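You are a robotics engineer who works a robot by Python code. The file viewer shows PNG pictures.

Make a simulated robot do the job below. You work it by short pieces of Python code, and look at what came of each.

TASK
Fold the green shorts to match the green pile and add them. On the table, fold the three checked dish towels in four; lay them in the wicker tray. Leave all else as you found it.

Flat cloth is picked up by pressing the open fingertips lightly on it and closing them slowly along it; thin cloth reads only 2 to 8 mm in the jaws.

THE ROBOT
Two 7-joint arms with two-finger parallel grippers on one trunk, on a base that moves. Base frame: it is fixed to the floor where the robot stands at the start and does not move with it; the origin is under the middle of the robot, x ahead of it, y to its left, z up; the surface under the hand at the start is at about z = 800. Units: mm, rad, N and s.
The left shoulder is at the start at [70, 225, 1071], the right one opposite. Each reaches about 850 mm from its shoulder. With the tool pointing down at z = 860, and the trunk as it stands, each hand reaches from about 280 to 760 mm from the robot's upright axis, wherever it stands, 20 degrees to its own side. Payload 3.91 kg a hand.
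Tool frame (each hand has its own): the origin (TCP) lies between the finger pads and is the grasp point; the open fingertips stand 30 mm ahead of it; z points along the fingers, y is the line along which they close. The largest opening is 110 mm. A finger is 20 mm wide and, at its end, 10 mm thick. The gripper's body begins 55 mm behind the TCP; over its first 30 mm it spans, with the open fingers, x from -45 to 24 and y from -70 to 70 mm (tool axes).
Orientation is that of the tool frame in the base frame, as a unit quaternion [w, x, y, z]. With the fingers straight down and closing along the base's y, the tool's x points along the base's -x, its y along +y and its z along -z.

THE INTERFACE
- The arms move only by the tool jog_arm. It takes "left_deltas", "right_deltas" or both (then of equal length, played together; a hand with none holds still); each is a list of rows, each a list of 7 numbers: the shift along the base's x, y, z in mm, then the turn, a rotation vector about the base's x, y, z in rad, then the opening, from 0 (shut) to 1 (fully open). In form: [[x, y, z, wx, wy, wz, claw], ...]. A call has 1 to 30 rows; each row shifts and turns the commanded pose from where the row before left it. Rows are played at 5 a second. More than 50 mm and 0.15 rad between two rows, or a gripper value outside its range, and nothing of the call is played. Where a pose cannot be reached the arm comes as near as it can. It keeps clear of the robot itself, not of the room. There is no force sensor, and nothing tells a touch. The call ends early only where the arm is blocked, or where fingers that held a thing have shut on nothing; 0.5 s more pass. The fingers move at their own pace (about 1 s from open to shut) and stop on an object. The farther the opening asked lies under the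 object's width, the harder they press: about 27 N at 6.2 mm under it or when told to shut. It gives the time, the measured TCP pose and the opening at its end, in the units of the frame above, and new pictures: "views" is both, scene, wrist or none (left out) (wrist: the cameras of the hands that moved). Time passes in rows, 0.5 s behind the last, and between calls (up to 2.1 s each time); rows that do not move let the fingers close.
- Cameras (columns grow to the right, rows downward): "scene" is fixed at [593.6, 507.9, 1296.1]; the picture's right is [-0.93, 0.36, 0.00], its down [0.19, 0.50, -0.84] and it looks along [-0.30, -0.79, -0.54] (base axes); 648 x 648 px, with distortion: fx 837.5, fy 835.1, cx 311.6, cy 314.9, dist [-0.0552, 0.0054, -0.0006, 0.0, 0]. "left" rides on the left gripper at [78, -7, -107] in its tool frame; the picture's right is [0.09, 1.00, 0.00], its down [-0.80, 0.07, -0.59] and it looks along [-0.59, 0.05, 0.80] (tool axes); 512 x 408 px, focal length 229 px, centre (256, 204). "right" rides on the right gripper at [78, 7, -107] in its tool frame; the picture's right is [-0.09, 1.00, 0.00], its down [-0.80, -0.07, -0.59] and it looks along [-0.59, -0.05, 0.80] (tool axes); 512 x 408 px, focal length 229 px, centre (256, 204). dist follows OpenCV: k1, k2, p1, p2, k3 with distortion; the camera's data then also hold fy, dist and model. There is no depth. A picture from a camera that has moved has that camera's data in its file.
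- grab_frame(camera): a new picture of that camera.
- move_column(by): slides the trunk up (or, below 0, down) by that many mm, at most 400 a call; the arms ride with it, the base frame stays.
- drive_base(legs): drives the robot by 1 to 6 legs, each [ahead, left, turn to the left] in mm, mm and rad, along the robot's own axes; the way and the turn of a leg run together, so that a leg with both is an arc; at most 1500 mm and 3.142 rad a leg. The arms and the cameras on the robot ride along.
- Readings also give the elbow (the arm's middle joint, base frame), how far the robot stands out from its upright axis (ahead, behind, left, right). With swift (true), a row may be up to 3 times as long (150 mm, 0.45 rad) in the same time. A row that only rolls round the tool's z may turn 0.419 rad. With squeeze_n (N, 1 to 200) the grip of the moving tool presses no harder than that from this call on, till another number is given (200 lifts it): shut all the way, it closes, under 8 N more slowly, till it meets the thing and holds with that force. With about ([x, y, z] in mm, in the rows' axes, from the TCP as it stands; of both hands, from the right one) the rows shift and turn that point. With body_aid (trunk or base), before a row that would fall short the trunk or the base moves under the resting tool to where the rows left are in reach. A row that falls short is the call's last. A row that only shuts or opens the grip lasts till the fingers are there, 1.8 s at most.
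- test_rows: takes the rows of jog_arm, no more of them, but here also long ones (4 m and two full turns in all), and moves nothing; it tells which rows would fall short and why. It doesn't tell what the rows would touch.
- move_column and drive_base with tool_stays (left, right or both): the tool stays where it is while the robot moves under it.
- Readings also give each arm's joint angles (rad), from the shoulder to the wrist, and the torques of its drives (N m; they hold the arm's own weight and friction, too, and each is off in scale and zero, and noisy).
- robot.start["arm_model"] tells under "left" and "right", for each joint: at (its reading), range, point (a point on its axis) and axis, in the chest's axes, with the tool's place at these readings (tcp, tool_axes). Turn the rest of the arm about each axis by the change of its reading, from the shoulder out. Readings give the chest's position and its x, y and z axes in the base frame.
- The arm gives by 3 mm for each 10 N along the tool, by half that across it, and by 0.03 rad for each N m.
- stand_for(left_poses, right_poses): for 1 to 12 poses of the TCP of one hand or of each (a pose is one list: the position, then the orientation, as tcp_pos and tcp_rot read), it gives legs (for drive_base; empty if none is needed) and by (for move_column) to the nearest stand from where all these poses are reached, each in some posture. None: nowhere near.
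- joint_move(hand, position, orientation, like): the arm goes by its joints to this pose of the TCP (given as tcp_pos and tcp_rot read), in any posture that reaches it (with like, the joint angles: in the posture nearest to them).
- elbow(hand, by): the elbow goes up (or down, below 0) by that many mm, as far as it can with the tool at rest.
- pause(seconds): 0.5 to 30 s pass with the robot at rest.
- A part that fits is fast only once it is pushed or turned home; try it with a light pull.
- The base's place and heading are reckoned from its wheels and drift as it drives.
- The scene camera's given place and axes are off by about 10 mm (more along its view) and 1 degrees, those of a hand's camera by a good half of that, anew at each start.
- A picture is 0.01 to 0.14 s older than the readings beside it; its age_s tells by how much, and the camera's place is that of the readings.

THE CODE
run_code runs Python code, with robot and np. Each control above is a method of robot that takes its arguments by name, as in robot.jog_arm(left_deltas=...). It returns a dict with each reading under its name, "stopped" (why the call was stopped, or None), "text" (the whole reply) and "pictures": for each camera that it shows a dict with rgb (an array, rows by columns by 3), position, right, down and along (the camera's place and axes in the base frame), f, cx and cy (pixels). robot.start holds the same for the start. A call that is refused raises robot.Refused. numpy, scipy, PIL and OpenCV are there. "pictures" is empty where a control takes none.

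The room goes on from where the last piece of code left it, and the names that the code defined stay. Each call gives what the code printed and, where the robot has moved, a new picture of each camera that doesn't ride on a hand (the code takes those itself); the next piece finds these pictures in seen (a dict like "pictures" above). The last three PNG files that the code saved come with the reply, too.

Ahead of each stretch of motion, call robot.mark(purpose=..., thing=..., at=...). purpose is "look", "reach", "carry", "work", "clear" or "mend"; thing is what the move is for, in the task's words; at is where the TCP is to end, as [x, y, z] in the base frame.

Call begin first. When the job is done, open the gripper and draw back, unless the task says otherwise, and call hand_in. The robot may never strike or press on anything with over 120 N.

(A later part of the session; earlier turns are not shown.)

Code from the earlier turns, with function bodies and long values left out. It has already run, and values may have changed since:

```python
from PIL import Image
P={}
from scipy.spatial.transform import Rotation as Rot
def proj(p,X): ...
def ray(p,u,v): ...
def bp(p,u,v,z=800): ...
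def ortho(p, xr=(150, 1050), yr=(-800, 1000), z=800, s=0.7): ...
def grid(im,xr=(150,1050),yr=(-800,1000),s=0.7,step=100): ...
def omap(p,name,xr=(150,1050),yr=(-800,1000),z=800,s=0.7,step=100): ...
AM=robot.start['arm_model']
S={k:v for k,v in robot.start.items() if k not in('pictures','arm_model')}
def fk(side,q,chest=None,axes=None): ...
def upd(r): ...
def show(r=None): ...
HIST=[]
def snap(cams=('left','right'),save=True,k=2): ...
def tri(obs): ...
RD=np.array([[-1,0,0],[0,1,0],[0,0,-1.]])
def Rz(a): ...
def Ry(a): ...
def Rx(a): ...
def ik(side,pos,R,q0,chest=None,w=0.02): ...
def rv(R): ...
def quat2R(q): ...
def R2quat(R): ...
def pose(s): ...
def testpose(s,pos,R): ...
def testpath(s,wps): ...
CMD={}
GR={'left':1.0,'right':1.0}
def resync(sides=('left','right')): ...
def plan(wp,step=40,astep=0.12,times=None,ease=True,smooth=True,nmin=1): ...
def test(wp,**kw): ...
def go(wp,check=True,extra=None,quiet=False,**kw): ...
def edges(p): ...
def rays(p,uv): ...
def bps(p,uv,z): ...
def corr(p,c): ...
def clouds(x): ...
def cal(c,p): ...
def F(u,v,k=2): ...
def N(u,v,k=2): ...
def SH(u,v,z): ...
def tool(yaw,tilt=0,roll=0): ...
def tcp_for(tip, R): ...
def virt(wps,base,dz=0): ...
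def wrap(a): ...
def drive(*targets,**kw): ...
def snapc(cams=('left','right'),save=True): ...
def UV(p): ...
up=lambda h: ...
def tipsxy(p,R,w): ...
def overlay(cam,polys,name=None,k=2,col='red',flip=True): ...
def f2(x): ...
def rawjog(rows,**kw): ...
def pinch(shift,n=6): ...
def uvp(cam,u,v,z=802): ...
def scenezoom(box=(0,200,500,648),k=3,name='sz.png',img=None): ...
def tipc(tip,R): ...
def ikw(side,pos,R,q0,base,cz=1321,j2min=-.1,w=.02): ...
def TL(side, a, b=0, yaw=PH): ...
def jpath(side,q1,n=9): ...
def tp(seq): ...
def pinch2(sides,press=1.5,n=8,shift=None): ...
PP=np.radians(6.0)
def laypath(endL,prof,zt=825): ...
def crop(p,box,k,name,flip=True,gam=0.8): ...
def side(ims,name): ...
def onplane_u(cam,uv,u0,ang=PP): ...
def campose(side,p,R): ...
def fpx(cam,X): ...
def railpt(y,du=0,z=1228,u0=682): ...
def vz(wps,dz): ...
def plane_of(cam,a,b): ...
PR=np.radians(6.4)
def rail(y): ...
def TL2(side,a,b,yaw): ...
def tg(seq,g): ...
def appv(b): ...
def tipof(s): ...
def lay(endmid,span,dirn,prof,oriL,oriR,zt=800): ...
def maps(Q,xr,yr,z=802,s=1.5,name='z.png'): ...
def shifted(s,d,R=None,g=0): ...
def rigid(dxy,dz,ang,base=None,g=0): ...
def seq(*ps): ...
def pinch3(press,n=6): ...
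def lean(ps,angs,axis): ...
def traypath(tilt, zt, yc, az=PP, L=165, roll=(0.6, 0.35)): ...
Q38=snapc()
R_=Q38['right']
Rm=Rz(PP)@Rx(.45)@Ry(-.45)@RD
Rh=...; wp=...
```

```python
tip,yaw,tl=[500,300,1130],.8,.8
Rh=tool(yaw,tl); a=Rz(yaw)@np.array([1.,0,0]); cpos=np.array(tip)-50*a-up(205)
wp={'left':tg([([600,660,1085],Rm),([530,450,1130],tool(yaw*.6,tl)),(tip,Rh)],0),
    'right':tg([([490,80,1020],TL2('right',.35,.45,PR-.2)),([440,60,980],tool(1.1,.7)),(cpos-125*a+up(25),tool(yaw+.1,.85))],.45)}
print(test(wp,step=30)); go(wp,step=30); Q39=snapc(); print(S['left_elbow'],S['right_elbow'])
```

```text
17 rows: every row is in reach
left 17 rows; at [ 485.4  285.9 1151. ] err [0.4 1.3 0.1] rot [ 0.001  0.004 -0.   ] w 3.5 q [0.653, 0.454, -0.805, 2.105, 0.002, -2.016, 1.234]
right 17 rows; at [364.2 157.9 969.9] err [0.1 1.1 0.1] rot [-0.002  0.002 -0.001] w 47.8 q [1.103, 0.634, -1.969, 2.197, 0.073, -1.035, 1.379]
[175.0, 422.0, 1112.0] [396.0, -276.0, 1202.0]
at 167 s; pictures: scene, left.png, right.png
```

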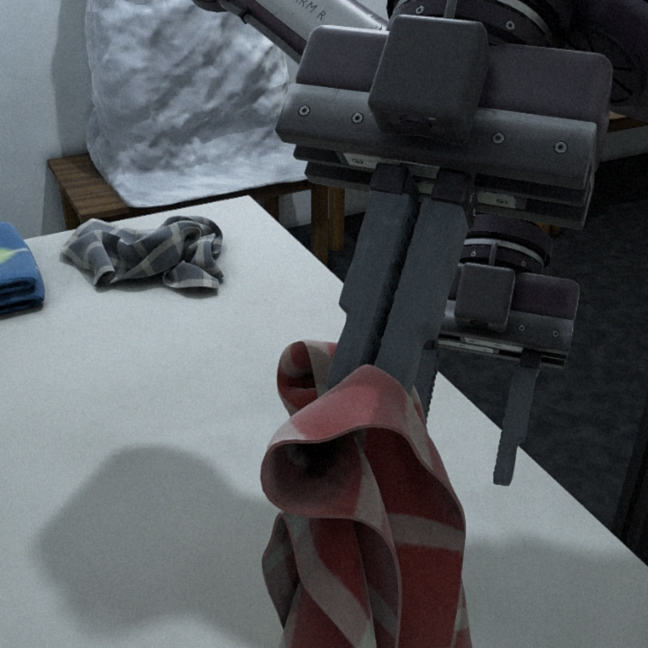

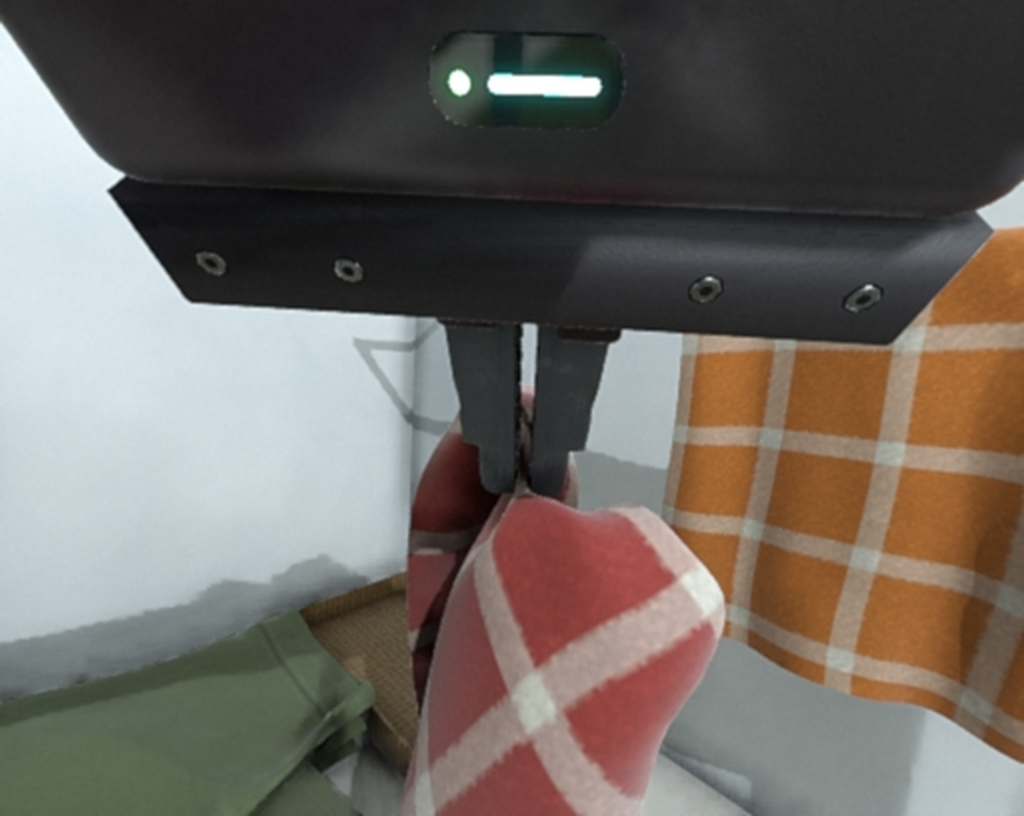

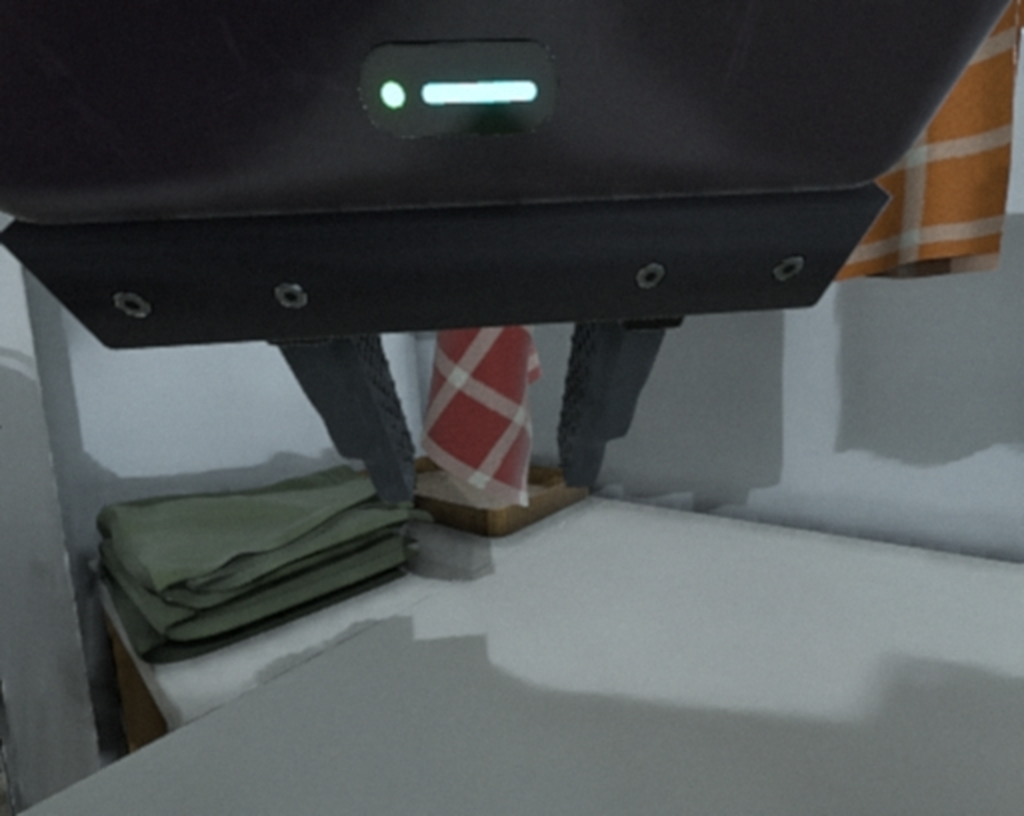

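```python
crop(P['right'],(380,310,600,540),5,'z.png'); 
a=P['scene'] if False else seen['scene']
Image.fromarray((255*(a['rgb']/255.)**.7).astype('u1')).crop((230,320,500,648)).resize((1080,1312),Image.BICUBIC).save('z2.png')
R_=Q39['right']; print(R_['position'])
for uv in [(527,503),(424,445),(480,481),(457,376),(521,414),(538,376)]:
    d=ray(R_,*F(*uv)); c=R_['position']; hz=np.hypot(*d[:2]); print(uv,[(c+d*D/hz).round(0) for D in (230,270,310)])
```

```text
[284.965  56.93  982.368]
(527, 503) [array([442., 225., 912.]), array([469., 254., 900.]), array([497., 283., 888.])]
(424, 445) [array([402., 255., 947.]), array([423., 289., 940.]), array([443., 324., 934.])]
(480, 481) [array([424., 240., 925.]), array([448., 272., 916.]), array([473., 304., 906.])]
(457, 376) [array([418., 244., 980.]), array([442., 277., 979.]), array([465., 309., 979.])]
(521, 414) [array([442., 225., 958.]), array([469., 254., 954.]), array([497., 283., 950.])]
(538, 376) [array([449., 218., 977.]), array([478., 246., 976.]), array([506., 274., 975.])]
at 167 s; pictures: z.png, z2.png
```

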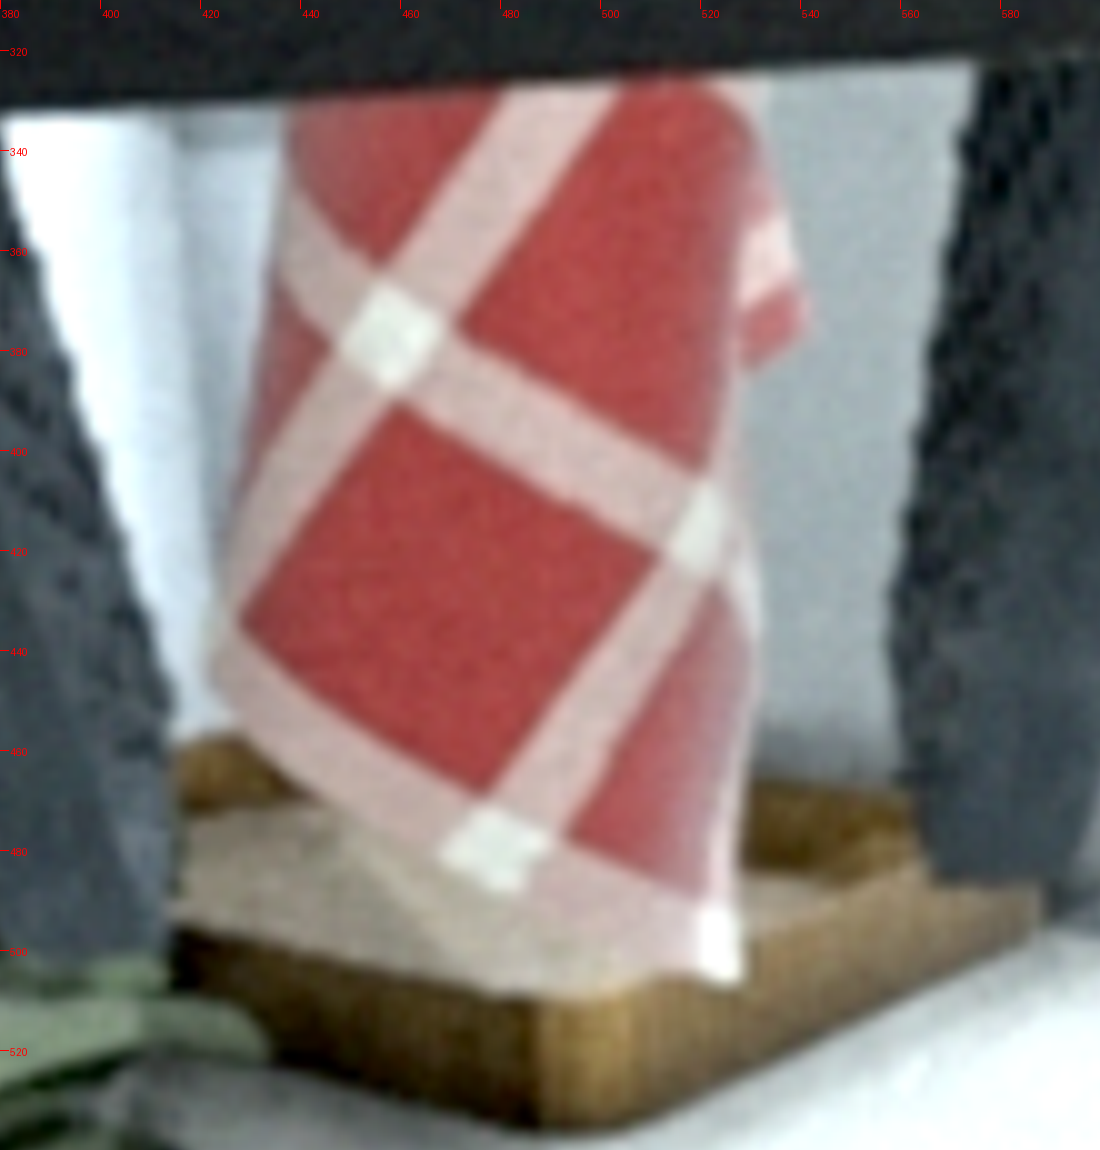

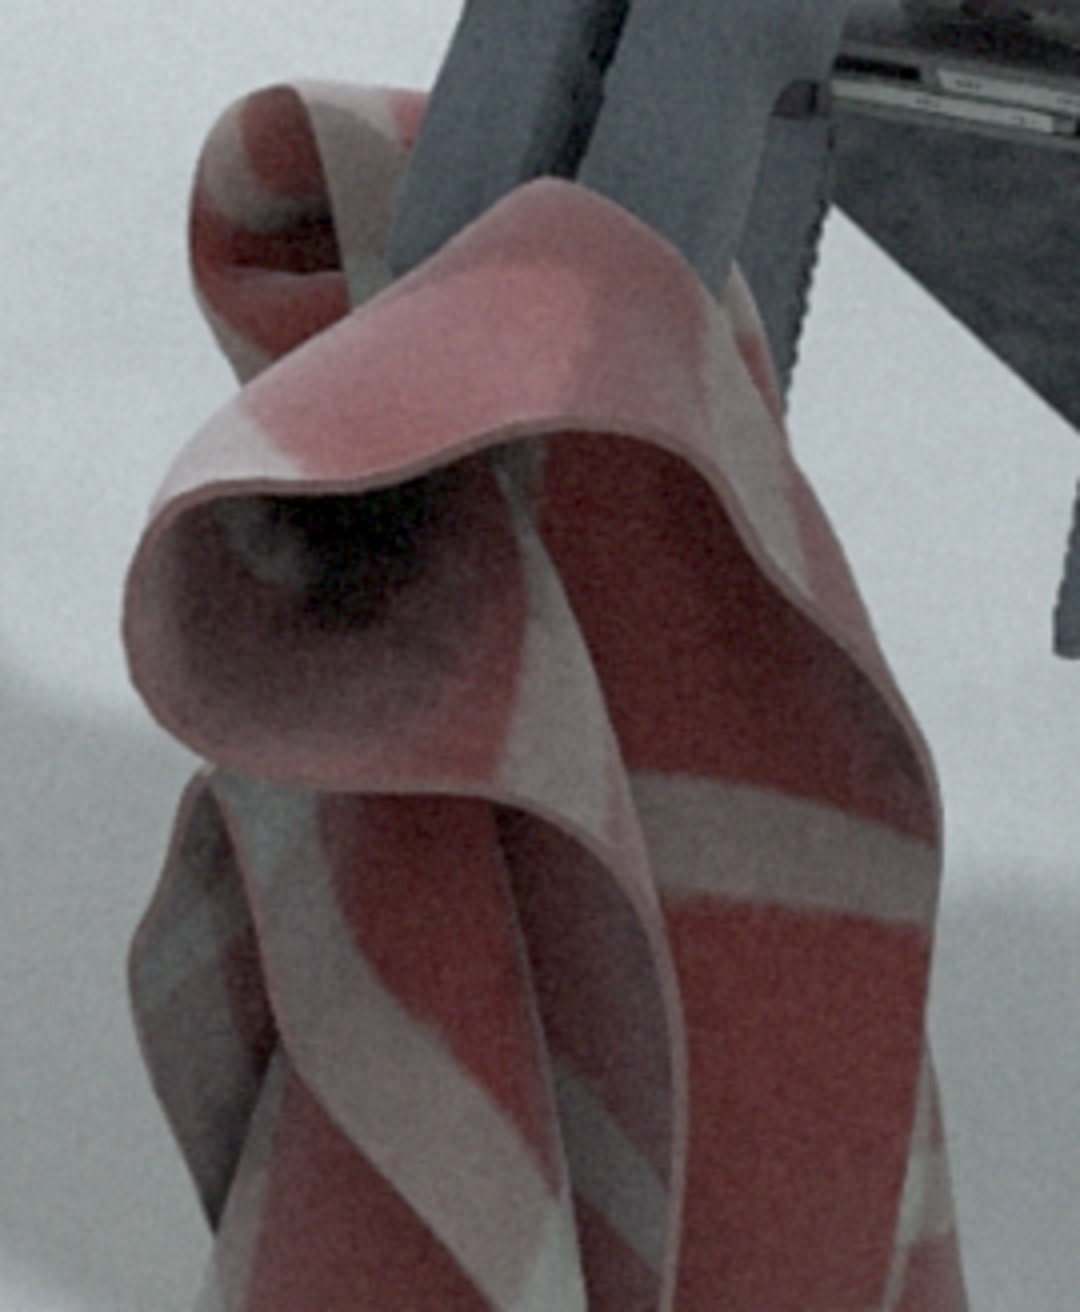

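```python
yaw=.6; a=Rz(yaw)@np.array([1.,0,0]); n=Rz(yaw)@np.array([0,1.,0]); end=np.array([500,130,800.])
def Rl(roll): return Rz(yaw)@Rx(roll)@Ry(-.5)@RD
l=tg([(end+205*n+up(260),Rl(.25)),(end+190*n+up(205),Rl(.35)),(end+135*n+up(160),Rl(.35)),(end+60*n+up(80),Rl(.3)),(end+up(20),Rl(.25))],0)
Rw=tool(1.2,.3)
r=tg([([400,20,980],tool(1.1,.5)),([440,-60,960],Rw),([450,-110,950],Rw),([455,-130,950],Rw),([455,-130,950],Rw)],.45)
print(test({'left':l,'right':r},step=25))
```

```text
22 rows: left hand would fall short: row 1, 2, 3, 4, 5, 6 (row 1: joint 6 at its end (1 is at the shoulder); short by 17.0 mm and 0.035 rad; the last pose is in reach with the trunk moved by -150.0 mm; with body_aid the robot looks for a place from which the rows are in reach)
at 167 s; pictures: scene
```

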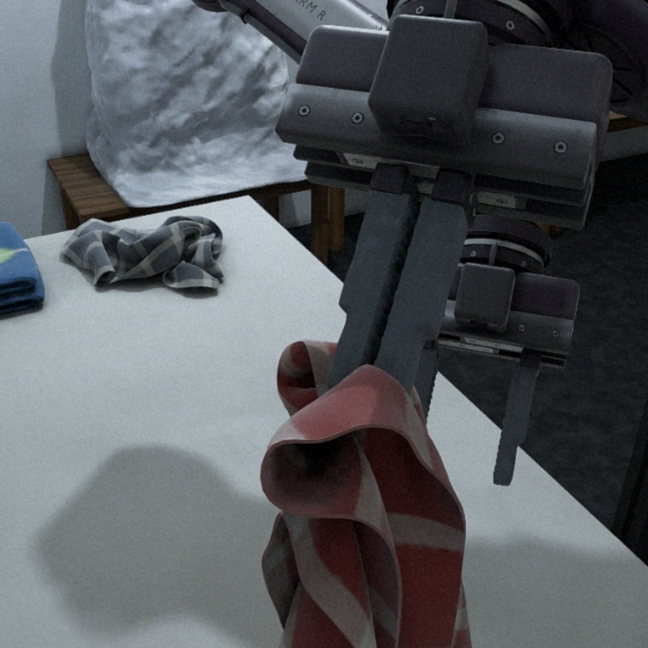

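```python
import inspect
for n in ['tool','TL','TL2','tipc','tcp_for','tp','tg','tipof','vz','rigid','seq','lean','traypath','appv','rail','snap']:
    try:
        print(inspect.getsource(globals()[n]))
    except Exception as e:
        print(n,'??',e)
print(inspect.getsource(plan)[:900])
show()
Q=snapc(('left','right','scene'))
```

```text
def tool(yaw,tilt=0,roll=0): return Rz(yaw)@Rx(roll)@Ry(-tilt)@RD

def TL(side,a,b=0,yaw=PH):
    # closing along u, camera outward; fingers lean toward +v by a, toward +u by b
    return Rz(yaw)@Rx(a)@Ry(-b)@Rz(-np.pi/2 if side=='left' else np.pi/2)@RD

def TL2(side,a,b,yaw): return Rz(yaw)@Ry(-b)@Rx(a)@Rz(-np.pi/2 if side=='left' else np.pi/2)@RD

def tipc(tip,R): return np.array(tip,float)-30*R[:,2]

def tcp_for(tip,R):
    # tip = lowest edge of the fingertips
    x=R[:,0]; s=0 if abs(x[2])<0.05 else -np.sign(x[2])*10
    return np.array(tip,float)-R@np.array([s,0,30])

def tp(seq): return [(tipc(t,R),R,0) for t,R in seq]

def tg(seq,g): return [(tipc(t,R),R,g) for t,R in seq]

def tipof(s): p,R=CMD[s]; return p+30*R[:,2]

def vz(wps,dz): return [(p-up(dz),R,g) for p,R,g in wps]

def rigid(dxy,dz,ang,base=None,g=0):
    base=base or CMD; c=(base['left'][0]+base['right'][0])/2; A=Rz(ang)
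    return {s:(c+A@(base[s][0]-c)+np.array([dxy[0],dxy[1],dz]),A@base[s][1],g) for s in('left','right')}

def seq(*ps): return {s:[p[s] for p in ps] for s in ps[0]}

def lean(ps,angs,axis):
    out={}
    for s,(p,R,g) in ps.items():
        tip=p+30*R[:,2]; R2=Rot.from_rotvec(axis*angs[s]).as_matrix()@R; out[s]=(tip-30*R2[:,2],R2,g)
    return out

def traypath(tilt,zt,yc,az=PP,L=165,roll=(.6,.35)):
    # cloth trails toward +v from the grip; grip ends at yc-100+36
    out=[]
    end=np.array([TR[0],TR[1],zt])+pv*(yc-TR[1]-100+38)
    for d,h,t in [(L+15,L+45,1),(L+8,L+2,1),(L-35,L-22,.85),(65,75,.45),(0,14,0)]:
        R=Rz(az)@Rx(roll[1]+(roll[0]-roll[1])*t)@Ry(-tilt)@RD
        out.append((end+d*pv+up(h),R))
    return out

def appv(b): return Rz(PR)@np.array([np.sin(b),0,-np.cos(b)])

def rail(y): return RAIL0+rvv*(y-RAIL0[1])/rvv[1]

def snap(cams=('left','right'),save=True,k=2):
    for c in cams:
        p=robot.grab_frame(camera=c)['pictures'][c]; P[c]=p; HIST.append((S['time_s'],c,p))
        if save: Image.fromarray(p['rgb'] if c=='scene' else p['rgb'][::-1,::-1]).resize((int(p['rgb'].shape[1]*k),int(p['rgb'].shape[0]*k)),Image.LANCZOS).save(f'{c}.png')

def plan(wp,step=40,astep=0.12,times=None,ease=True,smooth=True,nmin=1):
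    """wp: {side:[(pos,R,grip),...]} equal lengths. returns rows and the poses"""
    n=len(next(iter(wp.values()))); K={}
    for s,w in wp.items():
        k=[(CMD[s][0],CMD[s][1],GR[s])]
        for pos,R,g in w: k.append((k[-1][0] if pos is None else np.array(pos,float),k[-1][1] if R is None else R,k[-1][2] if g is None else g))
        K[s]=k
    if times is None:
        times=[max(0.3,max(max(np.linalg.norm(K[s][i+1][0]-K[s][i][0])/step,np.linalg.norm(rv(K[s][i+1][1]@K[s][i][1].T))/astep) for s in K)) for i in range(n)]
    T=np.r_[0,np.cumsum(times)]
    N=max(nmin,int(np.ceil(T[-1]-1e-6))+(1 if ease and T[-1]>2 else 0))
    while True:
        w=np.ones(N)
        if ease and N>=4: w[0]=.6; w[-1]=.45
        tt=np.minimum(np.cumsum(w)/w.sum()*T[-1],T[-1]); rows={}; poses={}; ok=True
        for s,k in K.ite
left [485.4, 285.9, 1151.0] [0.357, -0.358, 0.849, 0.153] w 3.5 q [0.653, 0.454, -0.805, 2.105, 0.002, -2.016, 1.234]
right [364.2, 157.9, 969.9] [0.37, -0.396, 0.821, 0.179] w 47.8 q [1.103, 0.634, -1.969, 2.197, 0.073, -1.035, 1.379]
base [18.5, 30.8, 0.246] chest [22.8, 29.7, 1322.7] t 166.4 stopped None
at 167 s; pictures: left.png, right.png, scene.png
```

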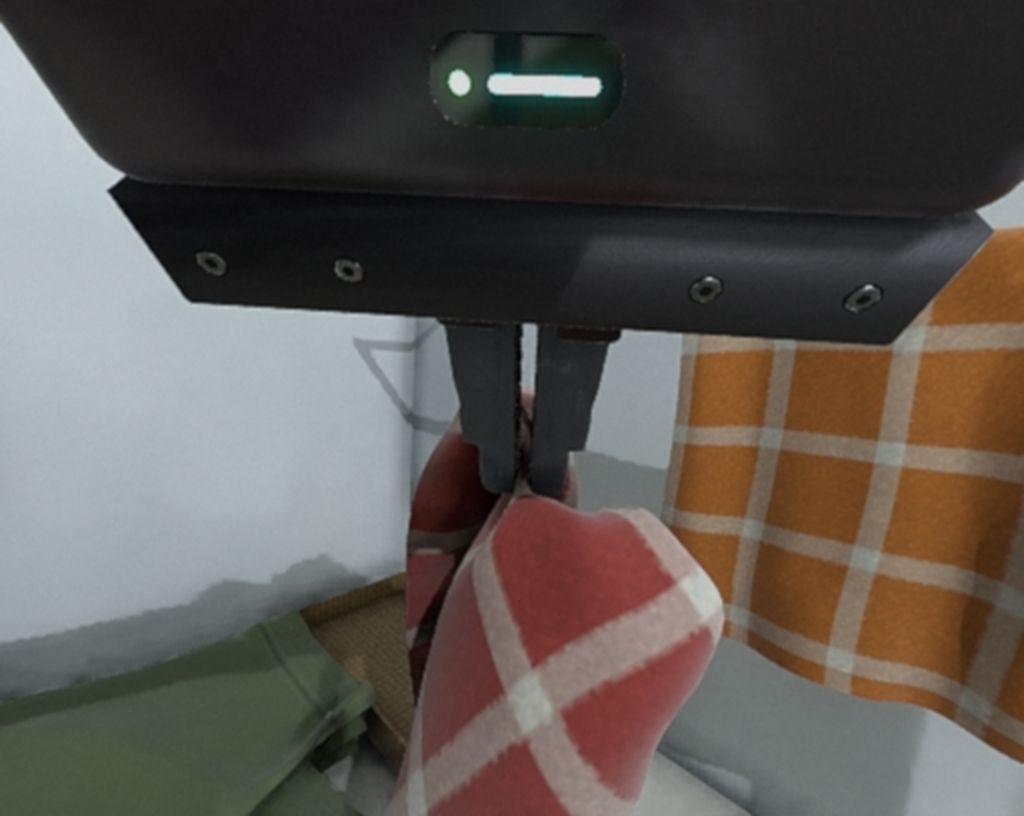

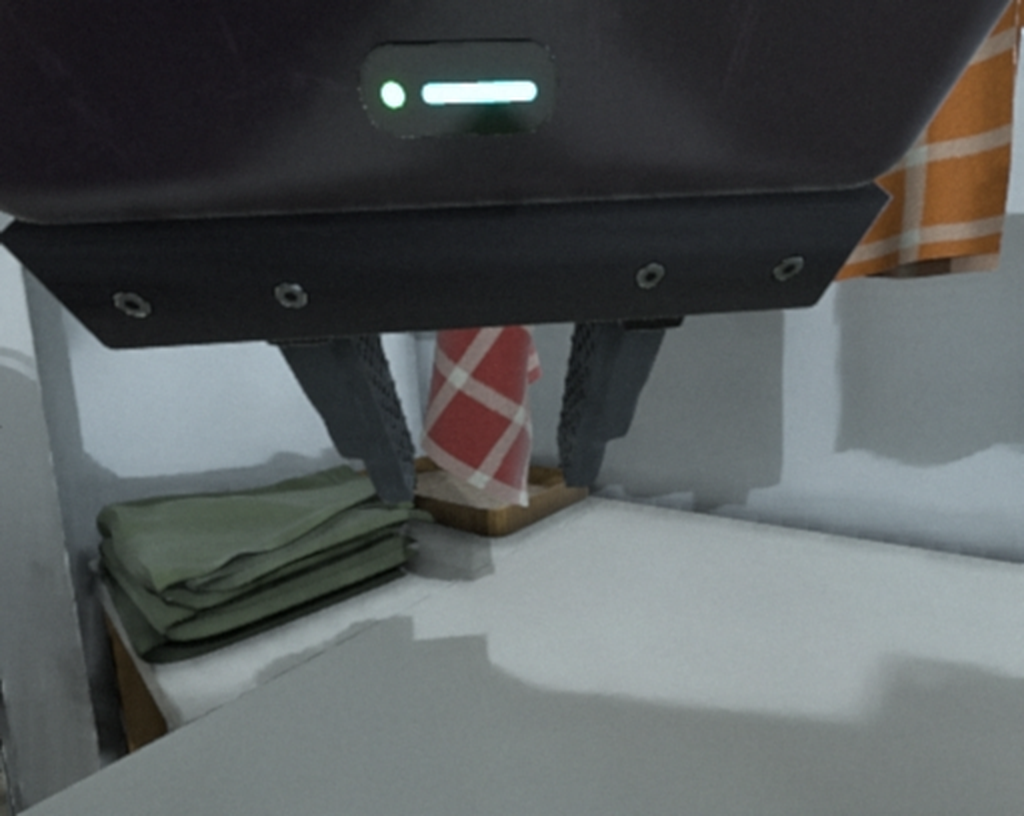

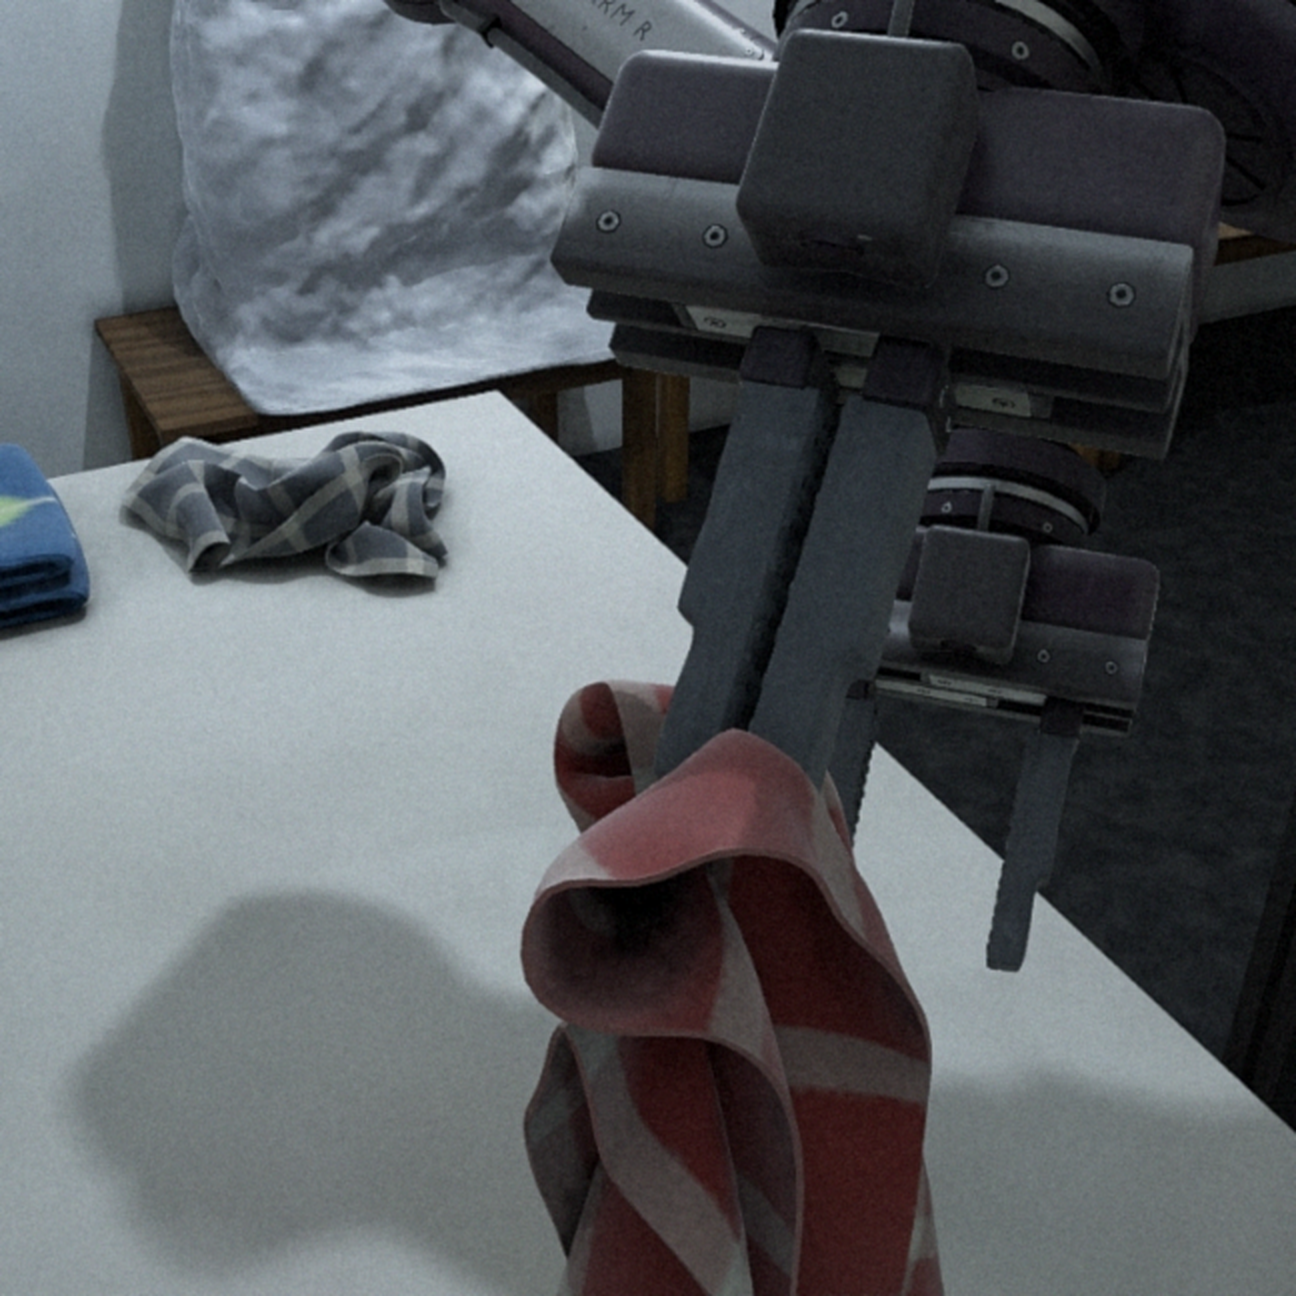

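```python
def laypath(end,yaw,prof,tilts,rolls,yaws):
    n=Rz(yaw)@np.array([0,1.,0]); out=[]
    for (d,h),t,r,y in zip(prof,tilts,rolls,yaws):
        out.append((np.array([end[0],end[1],800+h])+d*n,tool(y,t,r)))
    return out
for end,yaw in [((540,105),.45),((530,110),.35)]:
    prof=[(200,255),(195,215),(160,170),(85,95),(25,40),(0,20)]
    W=laypath(end,yaw,prof,[.8,.75,.68,.58,.5,.45],[0,.1,.2,.3,.3,.3],[.65,.55,yaw,yaw,yaw,yaw])
    p0,R0=CMD['right']
    Rw=[(p0+(np.array([440,-170,960])-p0)*f,Rot.from_rotvec(rv(tool(.3,.4)@R0.T)*f).as_matrix()@R0,GR['right']) for f in (.3,.45,.6,.8,.93,1)]
    print([w[0].round() for w in W])
    print(test({'left':tp(W),'right':Rw},step=35))
    q=np.array(S['left_joint angles'])
    for p,R,g in tp(W):
        q,e1,e2,pts=ikw('left',p,R,q,S['robot x, y, heading']); print(q.round(2),round(e1,1),round(e2,3),pts[3].round())
print(S['left_elbow'] if 'left_elbow' in S else [k for k in S])
```

```text
[array([ 453.,  285., 1055.]), array([ 455.,  281., 1015.]), array([470., 249., 970.]), array([503., 182., 895.]), array([529., 128., 840.]), array([540., 105., 820.])]
14 rows: every row is in reach
[ 0.49  0.66 -0.95  2.25 -0.01 -1.81  1.36] 0.0 0.0 [ 113.  462. 1109.]
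[ 0.45  0.64 -0.96  2.17 -0.04 -1.74  1.28] 0.0 0.0 [ 107.  457. 1102.]
[ 0.49  0.53 -1.05  2.   -0.1  -1.72  1.24] 0.0 0.0 [ 130.  431. 1090.]
[ 0.59  0.22 -1.19  1.57 -0.09 -1.71  1.28] 0.0 0.0 [ 185.  355. 1079.]
[ 0.61 -0.02 -1.2   1.18 -0.08 -1.59  1.29] 0.0 0.0 [ 211.  285. 1081.]
[ 0.62 -0.1  -1.17  1.04 -0.16 -1.51  1.36] 6.2 0.031 [ 217.  263. 1086.]
[array([ 461.,  298., 1055.]), array([ 463.,  293., 1015.]), array([475., 260., 970.]), array([501., 190., 895.]), array([521., 133., 840.]), array([530., 110., 820.])]
14 rows: every row is in reach
[ 0.47  0.66 -0.9   2.23  0.01 -1.77  1.31] 0.0 0.0 [ 108.  463. 1107.]
[ 0.43  0.65 -0.91  2.16 -0.03 -1.71  1.23] 0.0 0.0 [ 101.  457. 1100.]
[ 0.43  0.57 -0.97  2.04 -0.11 -1.62  1.13] 0.0 0.0 [ 111.  439. 1089.]
[ 0.57  0.29 -1.19  1.64 -0.1  -1.65  1.21] 0.0 0.0 [ 174.  373. 1080.]
[ 0.59  0.05 -1.21  1.28 -0.08 -1.56  1.22] 0.0 0.0 [ 200.  306. 1076.]
[ 0.6  -0.07 -1.19  1.1  -0.08 -1.51  1.21] 0.0 0.0 [ 210.  271. 1080.]
[175.0, 422.0, 1112.0]
at 167 s; pictures: scene
```

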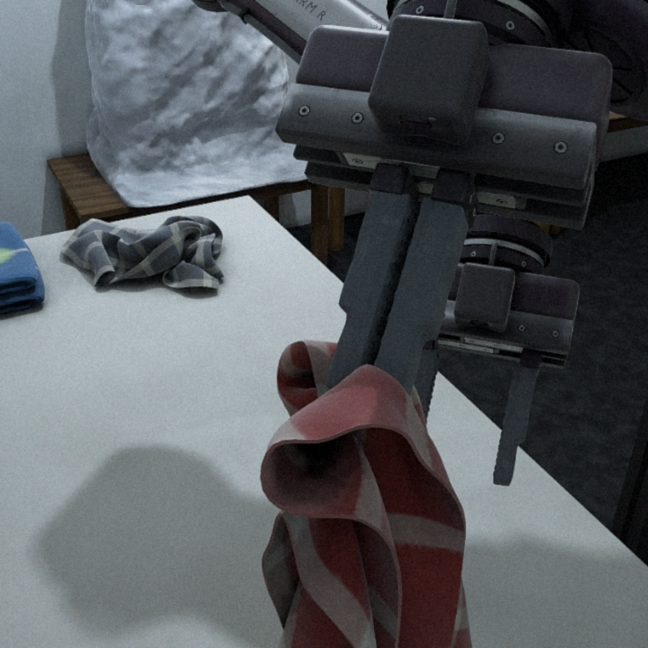

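```python
upd(robot.grab_frame(camera='scene')); show()
end,yaw=(530,110),.35
prof=[(200,255),(195,215),(160,170),(85,95),(25,40),(0,20)]
W=laypath(end,yaw,prof,[.8,.75,.68,.58,.5,.45],[0,.1,.2,.3,.3,.3],[.6,.45,yaw,yaw,yaw,yaw])
p0,R0=CMD['right']
Rw=[(p0+(np.array([430,-130,960])-p0)*f,Rot.from_rotvec(rv(tool(.6,.4)@R0.T)*f).as_matrix()@R0,GR['right']) for f in (.3,.45,.6,.8,.93,1)]
robot.mark(purpose='mend',thing='red checked dish towel',at=[float(x) for x in tp(W)[-1][0]])
go({'left':tp(W),'right':Rw},times=[3.5,2,2.5,4,3,2])
Q=snapc(('left','right','scene'))
```

```text
left [485.4, 285.9, 1151.0] [0.357, -0.358, 0.849, 0.153] w 3.5 q [0.653, 0.454, -0.805, 2.105, 0.002, -2.016, 1.234]
right [364.2, 157.9, 969.9] [0.37, -0.396, 0.821, 0.179] w 47.8 q [1.103, 0.634, -1.969, 2.197, 0.073, -1.035, 1.379]
base [18.5, 30.8, 0.246] chest [22.8, 29.7, 1322.7] t 166.4 stopped None
left 18 rows; at [520.8  98.4 846.5] err [0.3 0.4 0.7] rot [0.001 0.004 0.003] w 3.5 q [0.593, -0.049, -1.19, 1.131, -0.066, -1.525, 1.199]
right 18 rows; at [ 430.  -129.6  960.2] err [0.  0.4 0.2] rot [0.001 0.004 0.002] w 47.8 q [1.178, 1.478, -1.696, 2.346, -0.792, -0.522, 1.834]
at 172 s; pictures: scene, left.png, right.png, scene.png
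```

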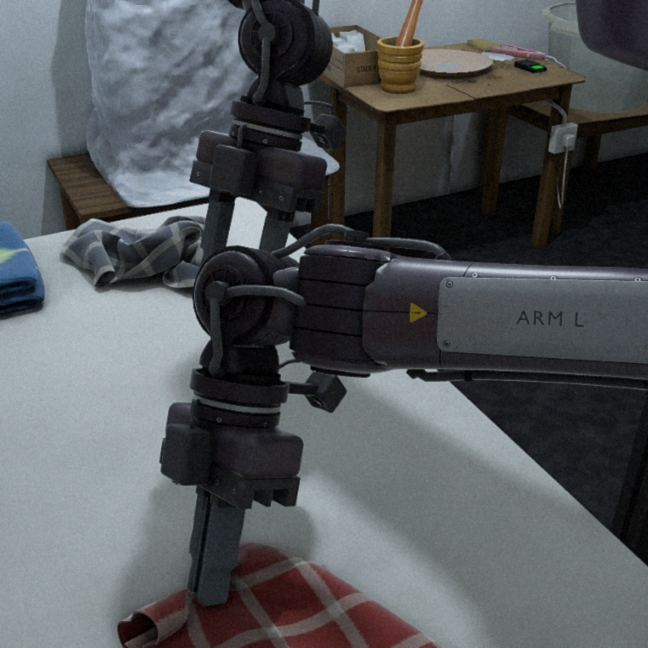

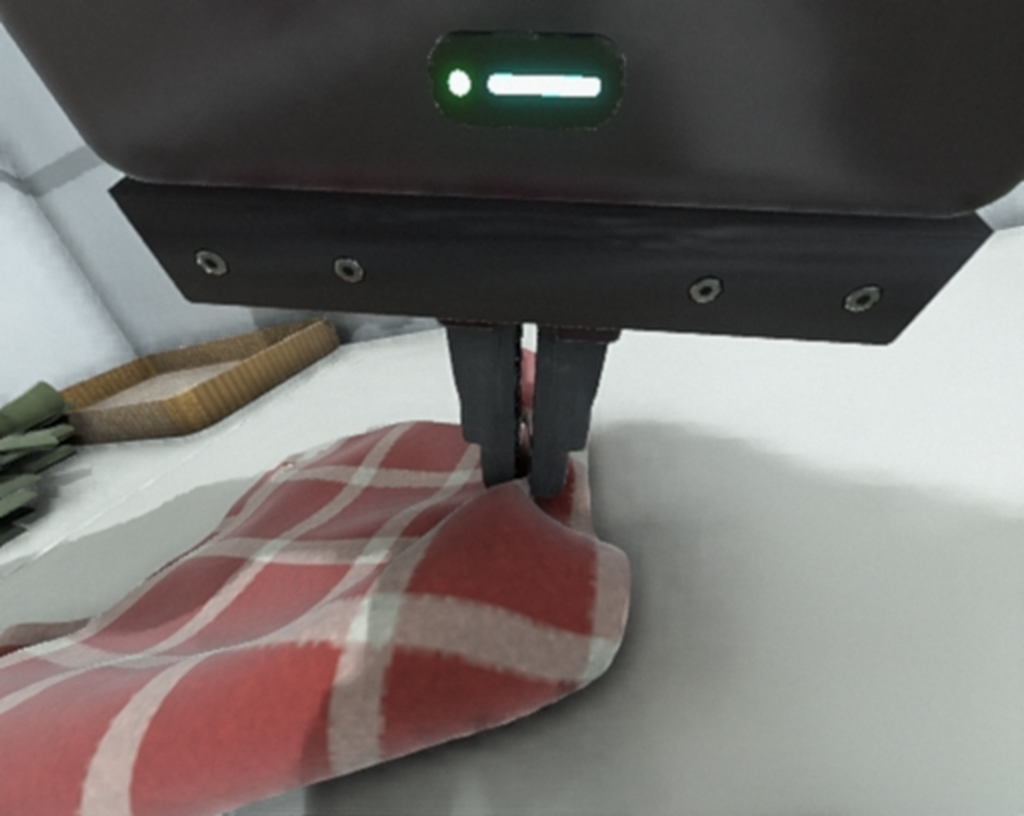

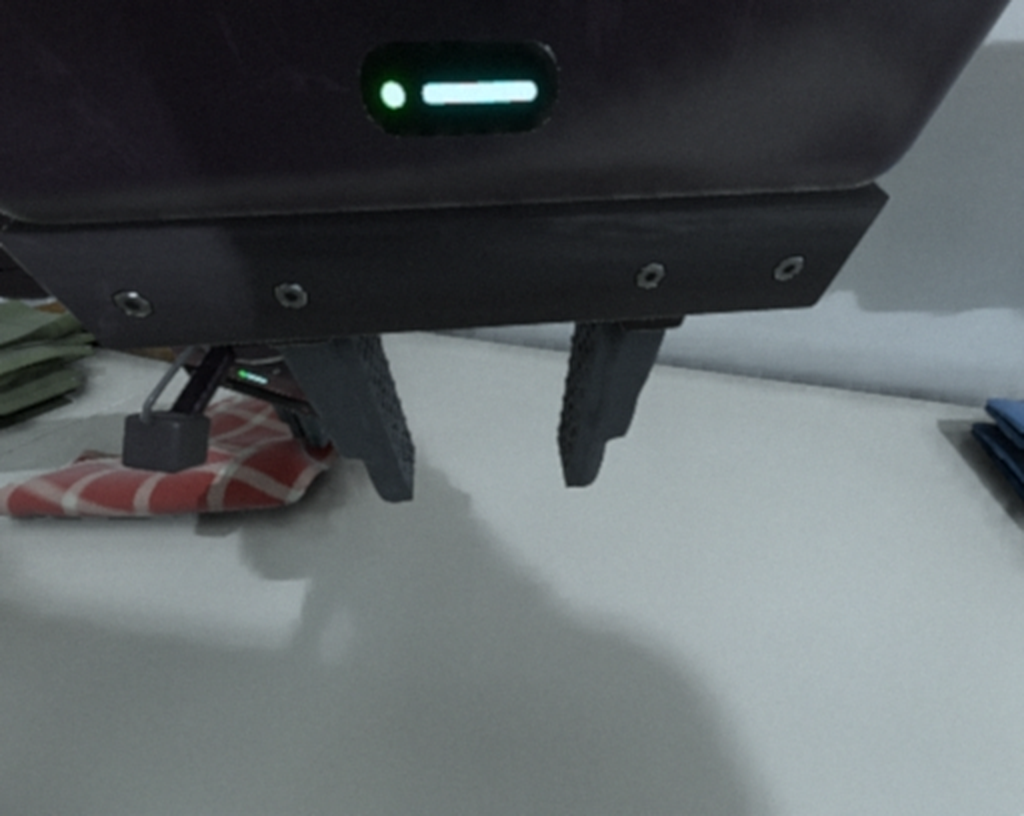

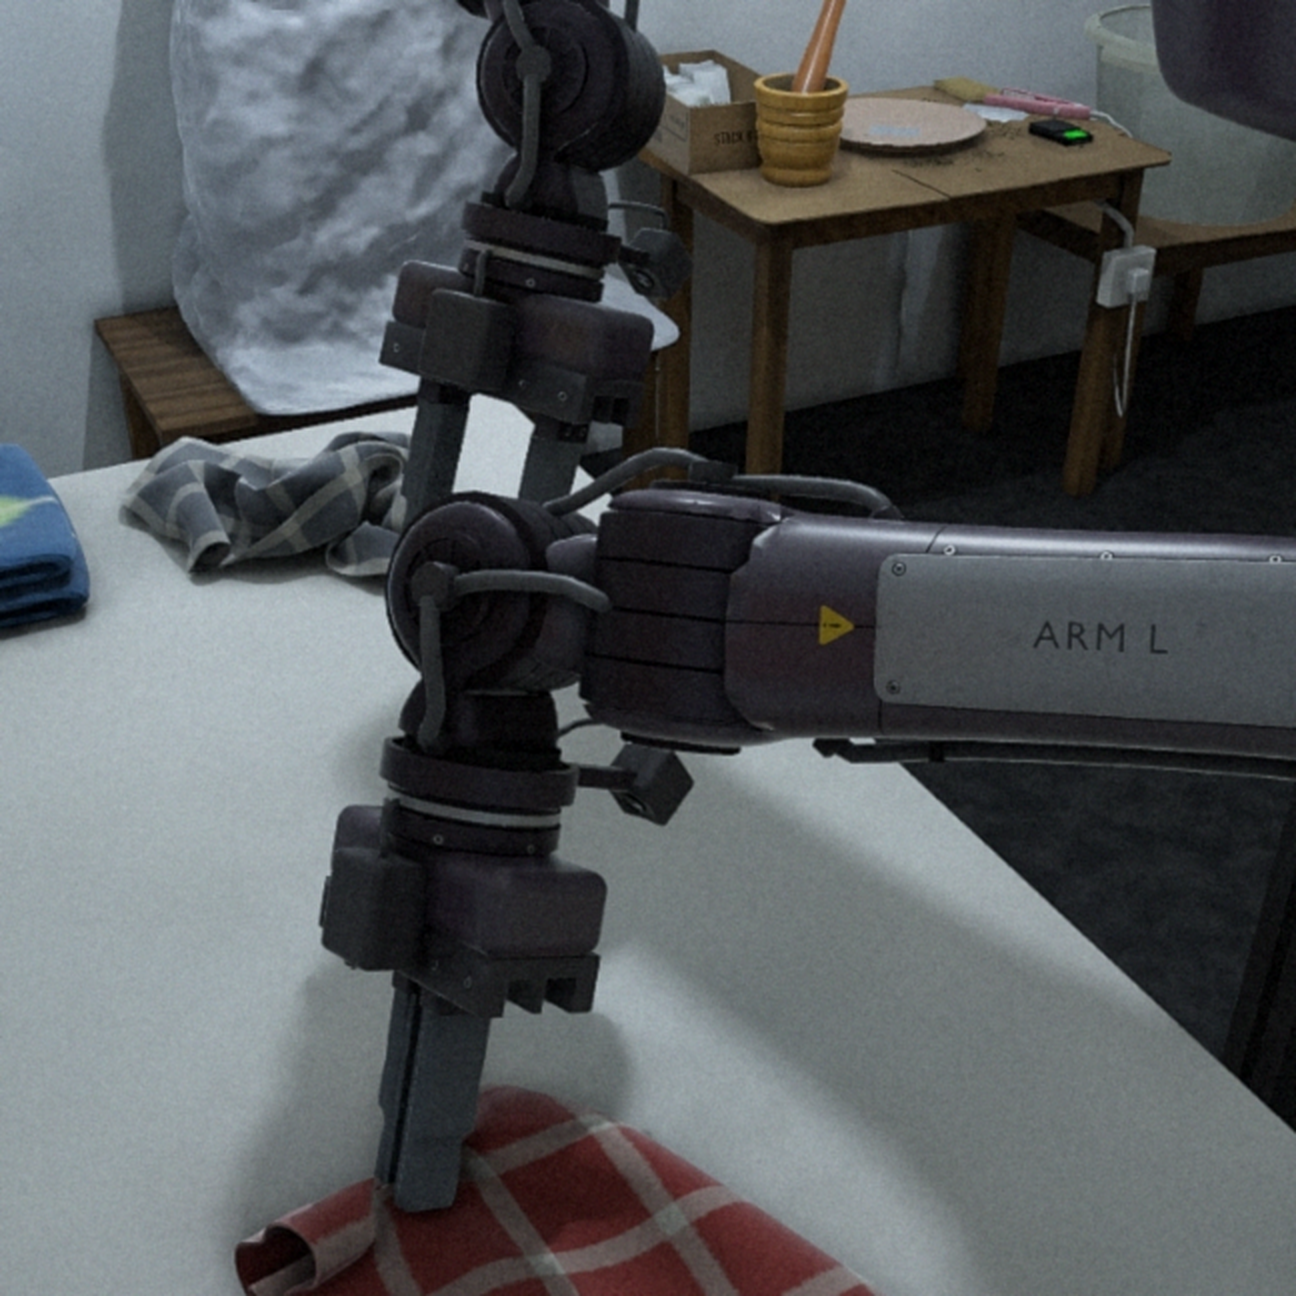

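```python
pl,Rl=CMD['left']; pr,Rr=CMD['right']
yaw=.35
RL1=TL('left',0,.15,yaw); RR1=TL('right',0,.15,yaw)
L=[(pl+up(3),Rl,.3),(pl+np.array([-15,20,70]),tool(.1,.35,.1),.45),(tipc((405,262,930),RL1),RL1,.55)]
Rm=Rot.from_rotvec(rv(RR1@Rr.T)*.25).as_matrix()@Rr
R=[(pr,Rr,GR['right']),(pr+np.array([5,30,0]),Rm,.5),(tipc((455,80,930),RR1),RR1,.55)]
print(test({'left':L,'right':R},times=[2.5,3,11]))
```

```text
18 rows: left hand would fall short: row 11, 12, 13, 14, 15, 16, 17, 18 (row 11: the arm would meet the robot's body; short by 5.0 mm and 0.035 rad; another posture of the arm reaches the last pose; with body_aid the robot looks for a place from which the rows are in reach)
at 172 s; pictures: scene
```

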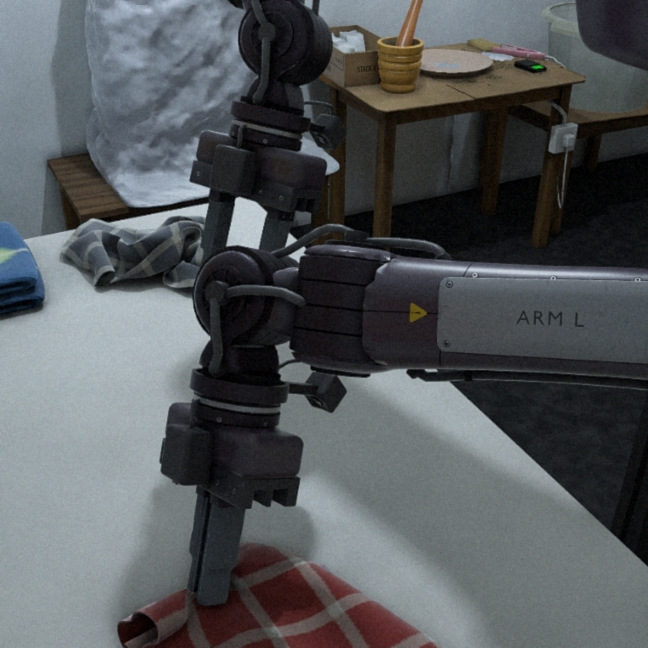

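```python
print(AM['left']['range']); print(S['left_elbow'],S['right_elbow'])
b=S['robot x, y, heading']
def manifold(side,pos,R,base=None,cz=None,n=40,seed=0):
    base=base or S['robot x, y, heading']; cz=cz or S['chest position'][2]
    rg=np.array(AM[side]['range']); rs=np.random.RandomState(seed); out=[]
    for i in range(n):
        q0=rg[:,0]+rs.rand(7)*(rg[:,1]-rg[:,0]); q0[4]=rs.uniform(-1.2,1.2); q0[5]=rs.uniform(-1.6,-.2); q0[3]=1.5; q0[1]=rs.uniform(0,1.6); q0[0]=rs.uniform(0,1.5); q0[2]=rs.uniform(-2,-.5); q0[6]=rs.uniform(-1,2.5)
        q,e1,e2,pts=ikw(side,pos,R,q0,base,cz,w=.002)
        if e1<2 and e2<.02: out.append((pts[3][2],q,pts[3]))
    out.sort(key=lambda a:a[0]); return out
for nm,(p,R) in [('now',CMD['left']),('tgt',L[-1][:2])]:
    print(nm)
    for z,q,e in manifold('left',p,R)[::3]: print(q.round(2),e.round())
```

```text
[[-1.15192, 2.96706], [-0.40143, 2.56563], [-2.56563, 2.56563], [0.03491, 2.51327], [-1.46608, 1.46608], [-2.00713, 2.00713], [-3.00197, 3.00197]]
[207.0, 274.0, 1078.0] [255.0, -450.0, 1301.0]
now
[ 0.56 -0.1  -1.23  1.07  0.37 -1.5   0.81] [ 202.  259. 1075.]
[ 0.56 -0.1  -1.23  1.07  0.37 -1.5   0.81] [ 202.  259. 1075.]
[ 0.56 -0.1  -1.23  1.07  0.37 -1.5   0.81] [ 202.  259. 1075.]
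[ 0.56 -0.1  -1.23  1.07  0.37 -1.5   0.81] [ 202.  259. 1075.]
[ 0.56 -0.1  -1.23  1.07  0.37 -1.5   0.81] [ 202.  259. 1075.]
[ 0.56 -0.1  -1.22  1.08  0.34 -1.5   0.84] [ 202.  260. 1075.]
[ 0.57 -0.08 -1.22  1.09  0.23 -1.51  0.93] [ 204.  264. 1076.]
[ 0.58 -0.07 -1.2   1.1   0.08 -1.51  1.07] [ 206.  268. 1078.]
[ 0.59 -0.07 -1.2   1.1  -0.03 -1.51  1.17] [ 209.  271. 1080.]
[ 0.61 -0.07 -1.18  1.09 -0.17 -1.51  1.29] [ 212.  272. 1082.]
[ 0.62 -0.07 -1.17  1.08 -0.3  -1.5   1.41] [ 216.  272. 1085.]
[ 0.65 -0.07 -1.17  1.06 -0.44 -1.49  1.54] [ 221.  272. 1090.]
[ 0.67 -0.08 -1.17  1.04 -0.58 -1.48  1.67] [ 227.  270. 1095.]
[ 0.7  -0.1  -1.17  1.   -0.72 -1.46  1.81] [ 235.  267. 1101.]
tgt
[-0.04  0.03 -0.27  2.03 -0.14 -1.85 -1.07] [  37.  270. 1022.]
[-0.05 -0.04 -0.2   2.02 -0.33 -1.85 -0.96] [  40.  252. 1022.]
[-0.05 -0.1  -0.14  2.01 -0.5  -1.87 -0.88] [  44.  235. 1023.]
[ 0.02  0.18 -0.45  2.02  0.35 -1.86 -1.33] [  45.  317. 1026.]
[ 0.18  0.34 -0.7   1.98  0.88 -1.92 -1.6 ] [  74.  366. 1042.]
[ 1.23  0.68 -1.51  1.9  -1.47 -0.44  1.29] [ 214.  490. 1242.]
[ 1.23  0.68 -1.51  1.9  -1.47 -0.44  1.29] [ 214.  490. 1242.]
[ 1.23  0.68 -1.51  1.9  -1.47 -0.44  1.29] [ 214.  490. 1242.]
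[ 1.23  0.68 -1.51  1.9  -1.47 -0.44  1.29] [ 214.  490. 1242.]
[ 1.23  0.68 -1.51  1.9  -1.46 -0.44  1.29] [ 214.  490. 1242.]
[ 1.38  0.67 -1.69  1.92 -1.36 -0.37  1.32] [ 224.  491. 1273.]
[ 1.49  0.66 -1.82  1.93 -1.28 -0.31  1.36] [ 231.  489. 1297.]
[ 1.62  0.62 -1.98  1.94 -1.17 -0.24  1.4 ] [ 240.  482. 1327.]
at 172 s; pictures: none, as the robot has not moved
```

```python
pl,Rl=CMD['left']; pr,Rr=CMD['right']
RL1=tool(.25,.2,0); RR1=TL2('right',.3,.1,.3)
L=[(pl+up(3),Rl,.3),(pl+np.array([-8,8,55]),tool(.33,.4,.2),.42),(tipc((465,215,935),RL1),RL1,.5)]
Rm=Rot.from_rotvec(rv(RR1@Rr.T)*.3).as_matrix()@Rr
Rm0=Rot.from_rotvec(rv(RR1@Rr.T)*.12).as_matrix()@Rr
R=[(pr+np.array([2,8,0]),Rm0,GR['right']),(pr+np.array([5,30,-3]),Rm,.45),(tipc((460,30,910),RR1),RR1,.45)]
print(test({'left':L,'right':R},times=[2.5,2.5,8]))
```

```text
14 rows: every row is in reach
at 172 s; pictures: scene
```

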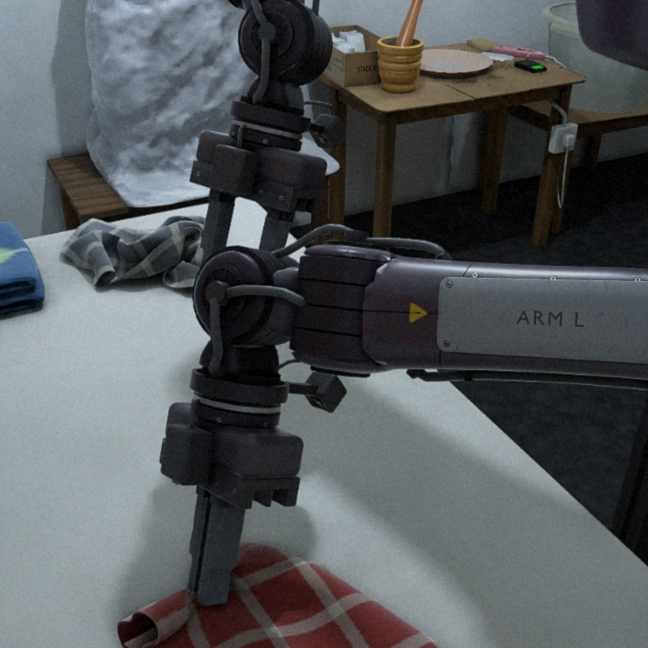

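```python
robot.mark(purpose='mend',thing='red checked dish towel',at=[float(x) for x in L[-1][0]])
go({'left':L,'right':R},times=[2.5,2.5,8])
Q=snapc(('left','right'))
maps(Q,(330,680),(20,380),z=806,s=2)
print(S['left_elbow'])
```

```text
left 14 rows; at [459.3 214.7 965.7] err [0.1 1.2 1.3] rot [ 0.003  0.    -0.002] w 55.0 q [0.12, -0.024, -0.36, 1.866, -0.244, -1.803, 0.597]
right 14 rows; at [459.2  21.6 939.3] err [-0.7  0.9  0.8] rot [-0.001 -0.004  0.002] w 47.8 q [1.316, 0.855, -1.716, 1.927, -0.997, -0.185, 0.906]
[88.0, 263.0, 1028.0]
at 175 s; pictures: scene, left.png, right.png, z.png
```

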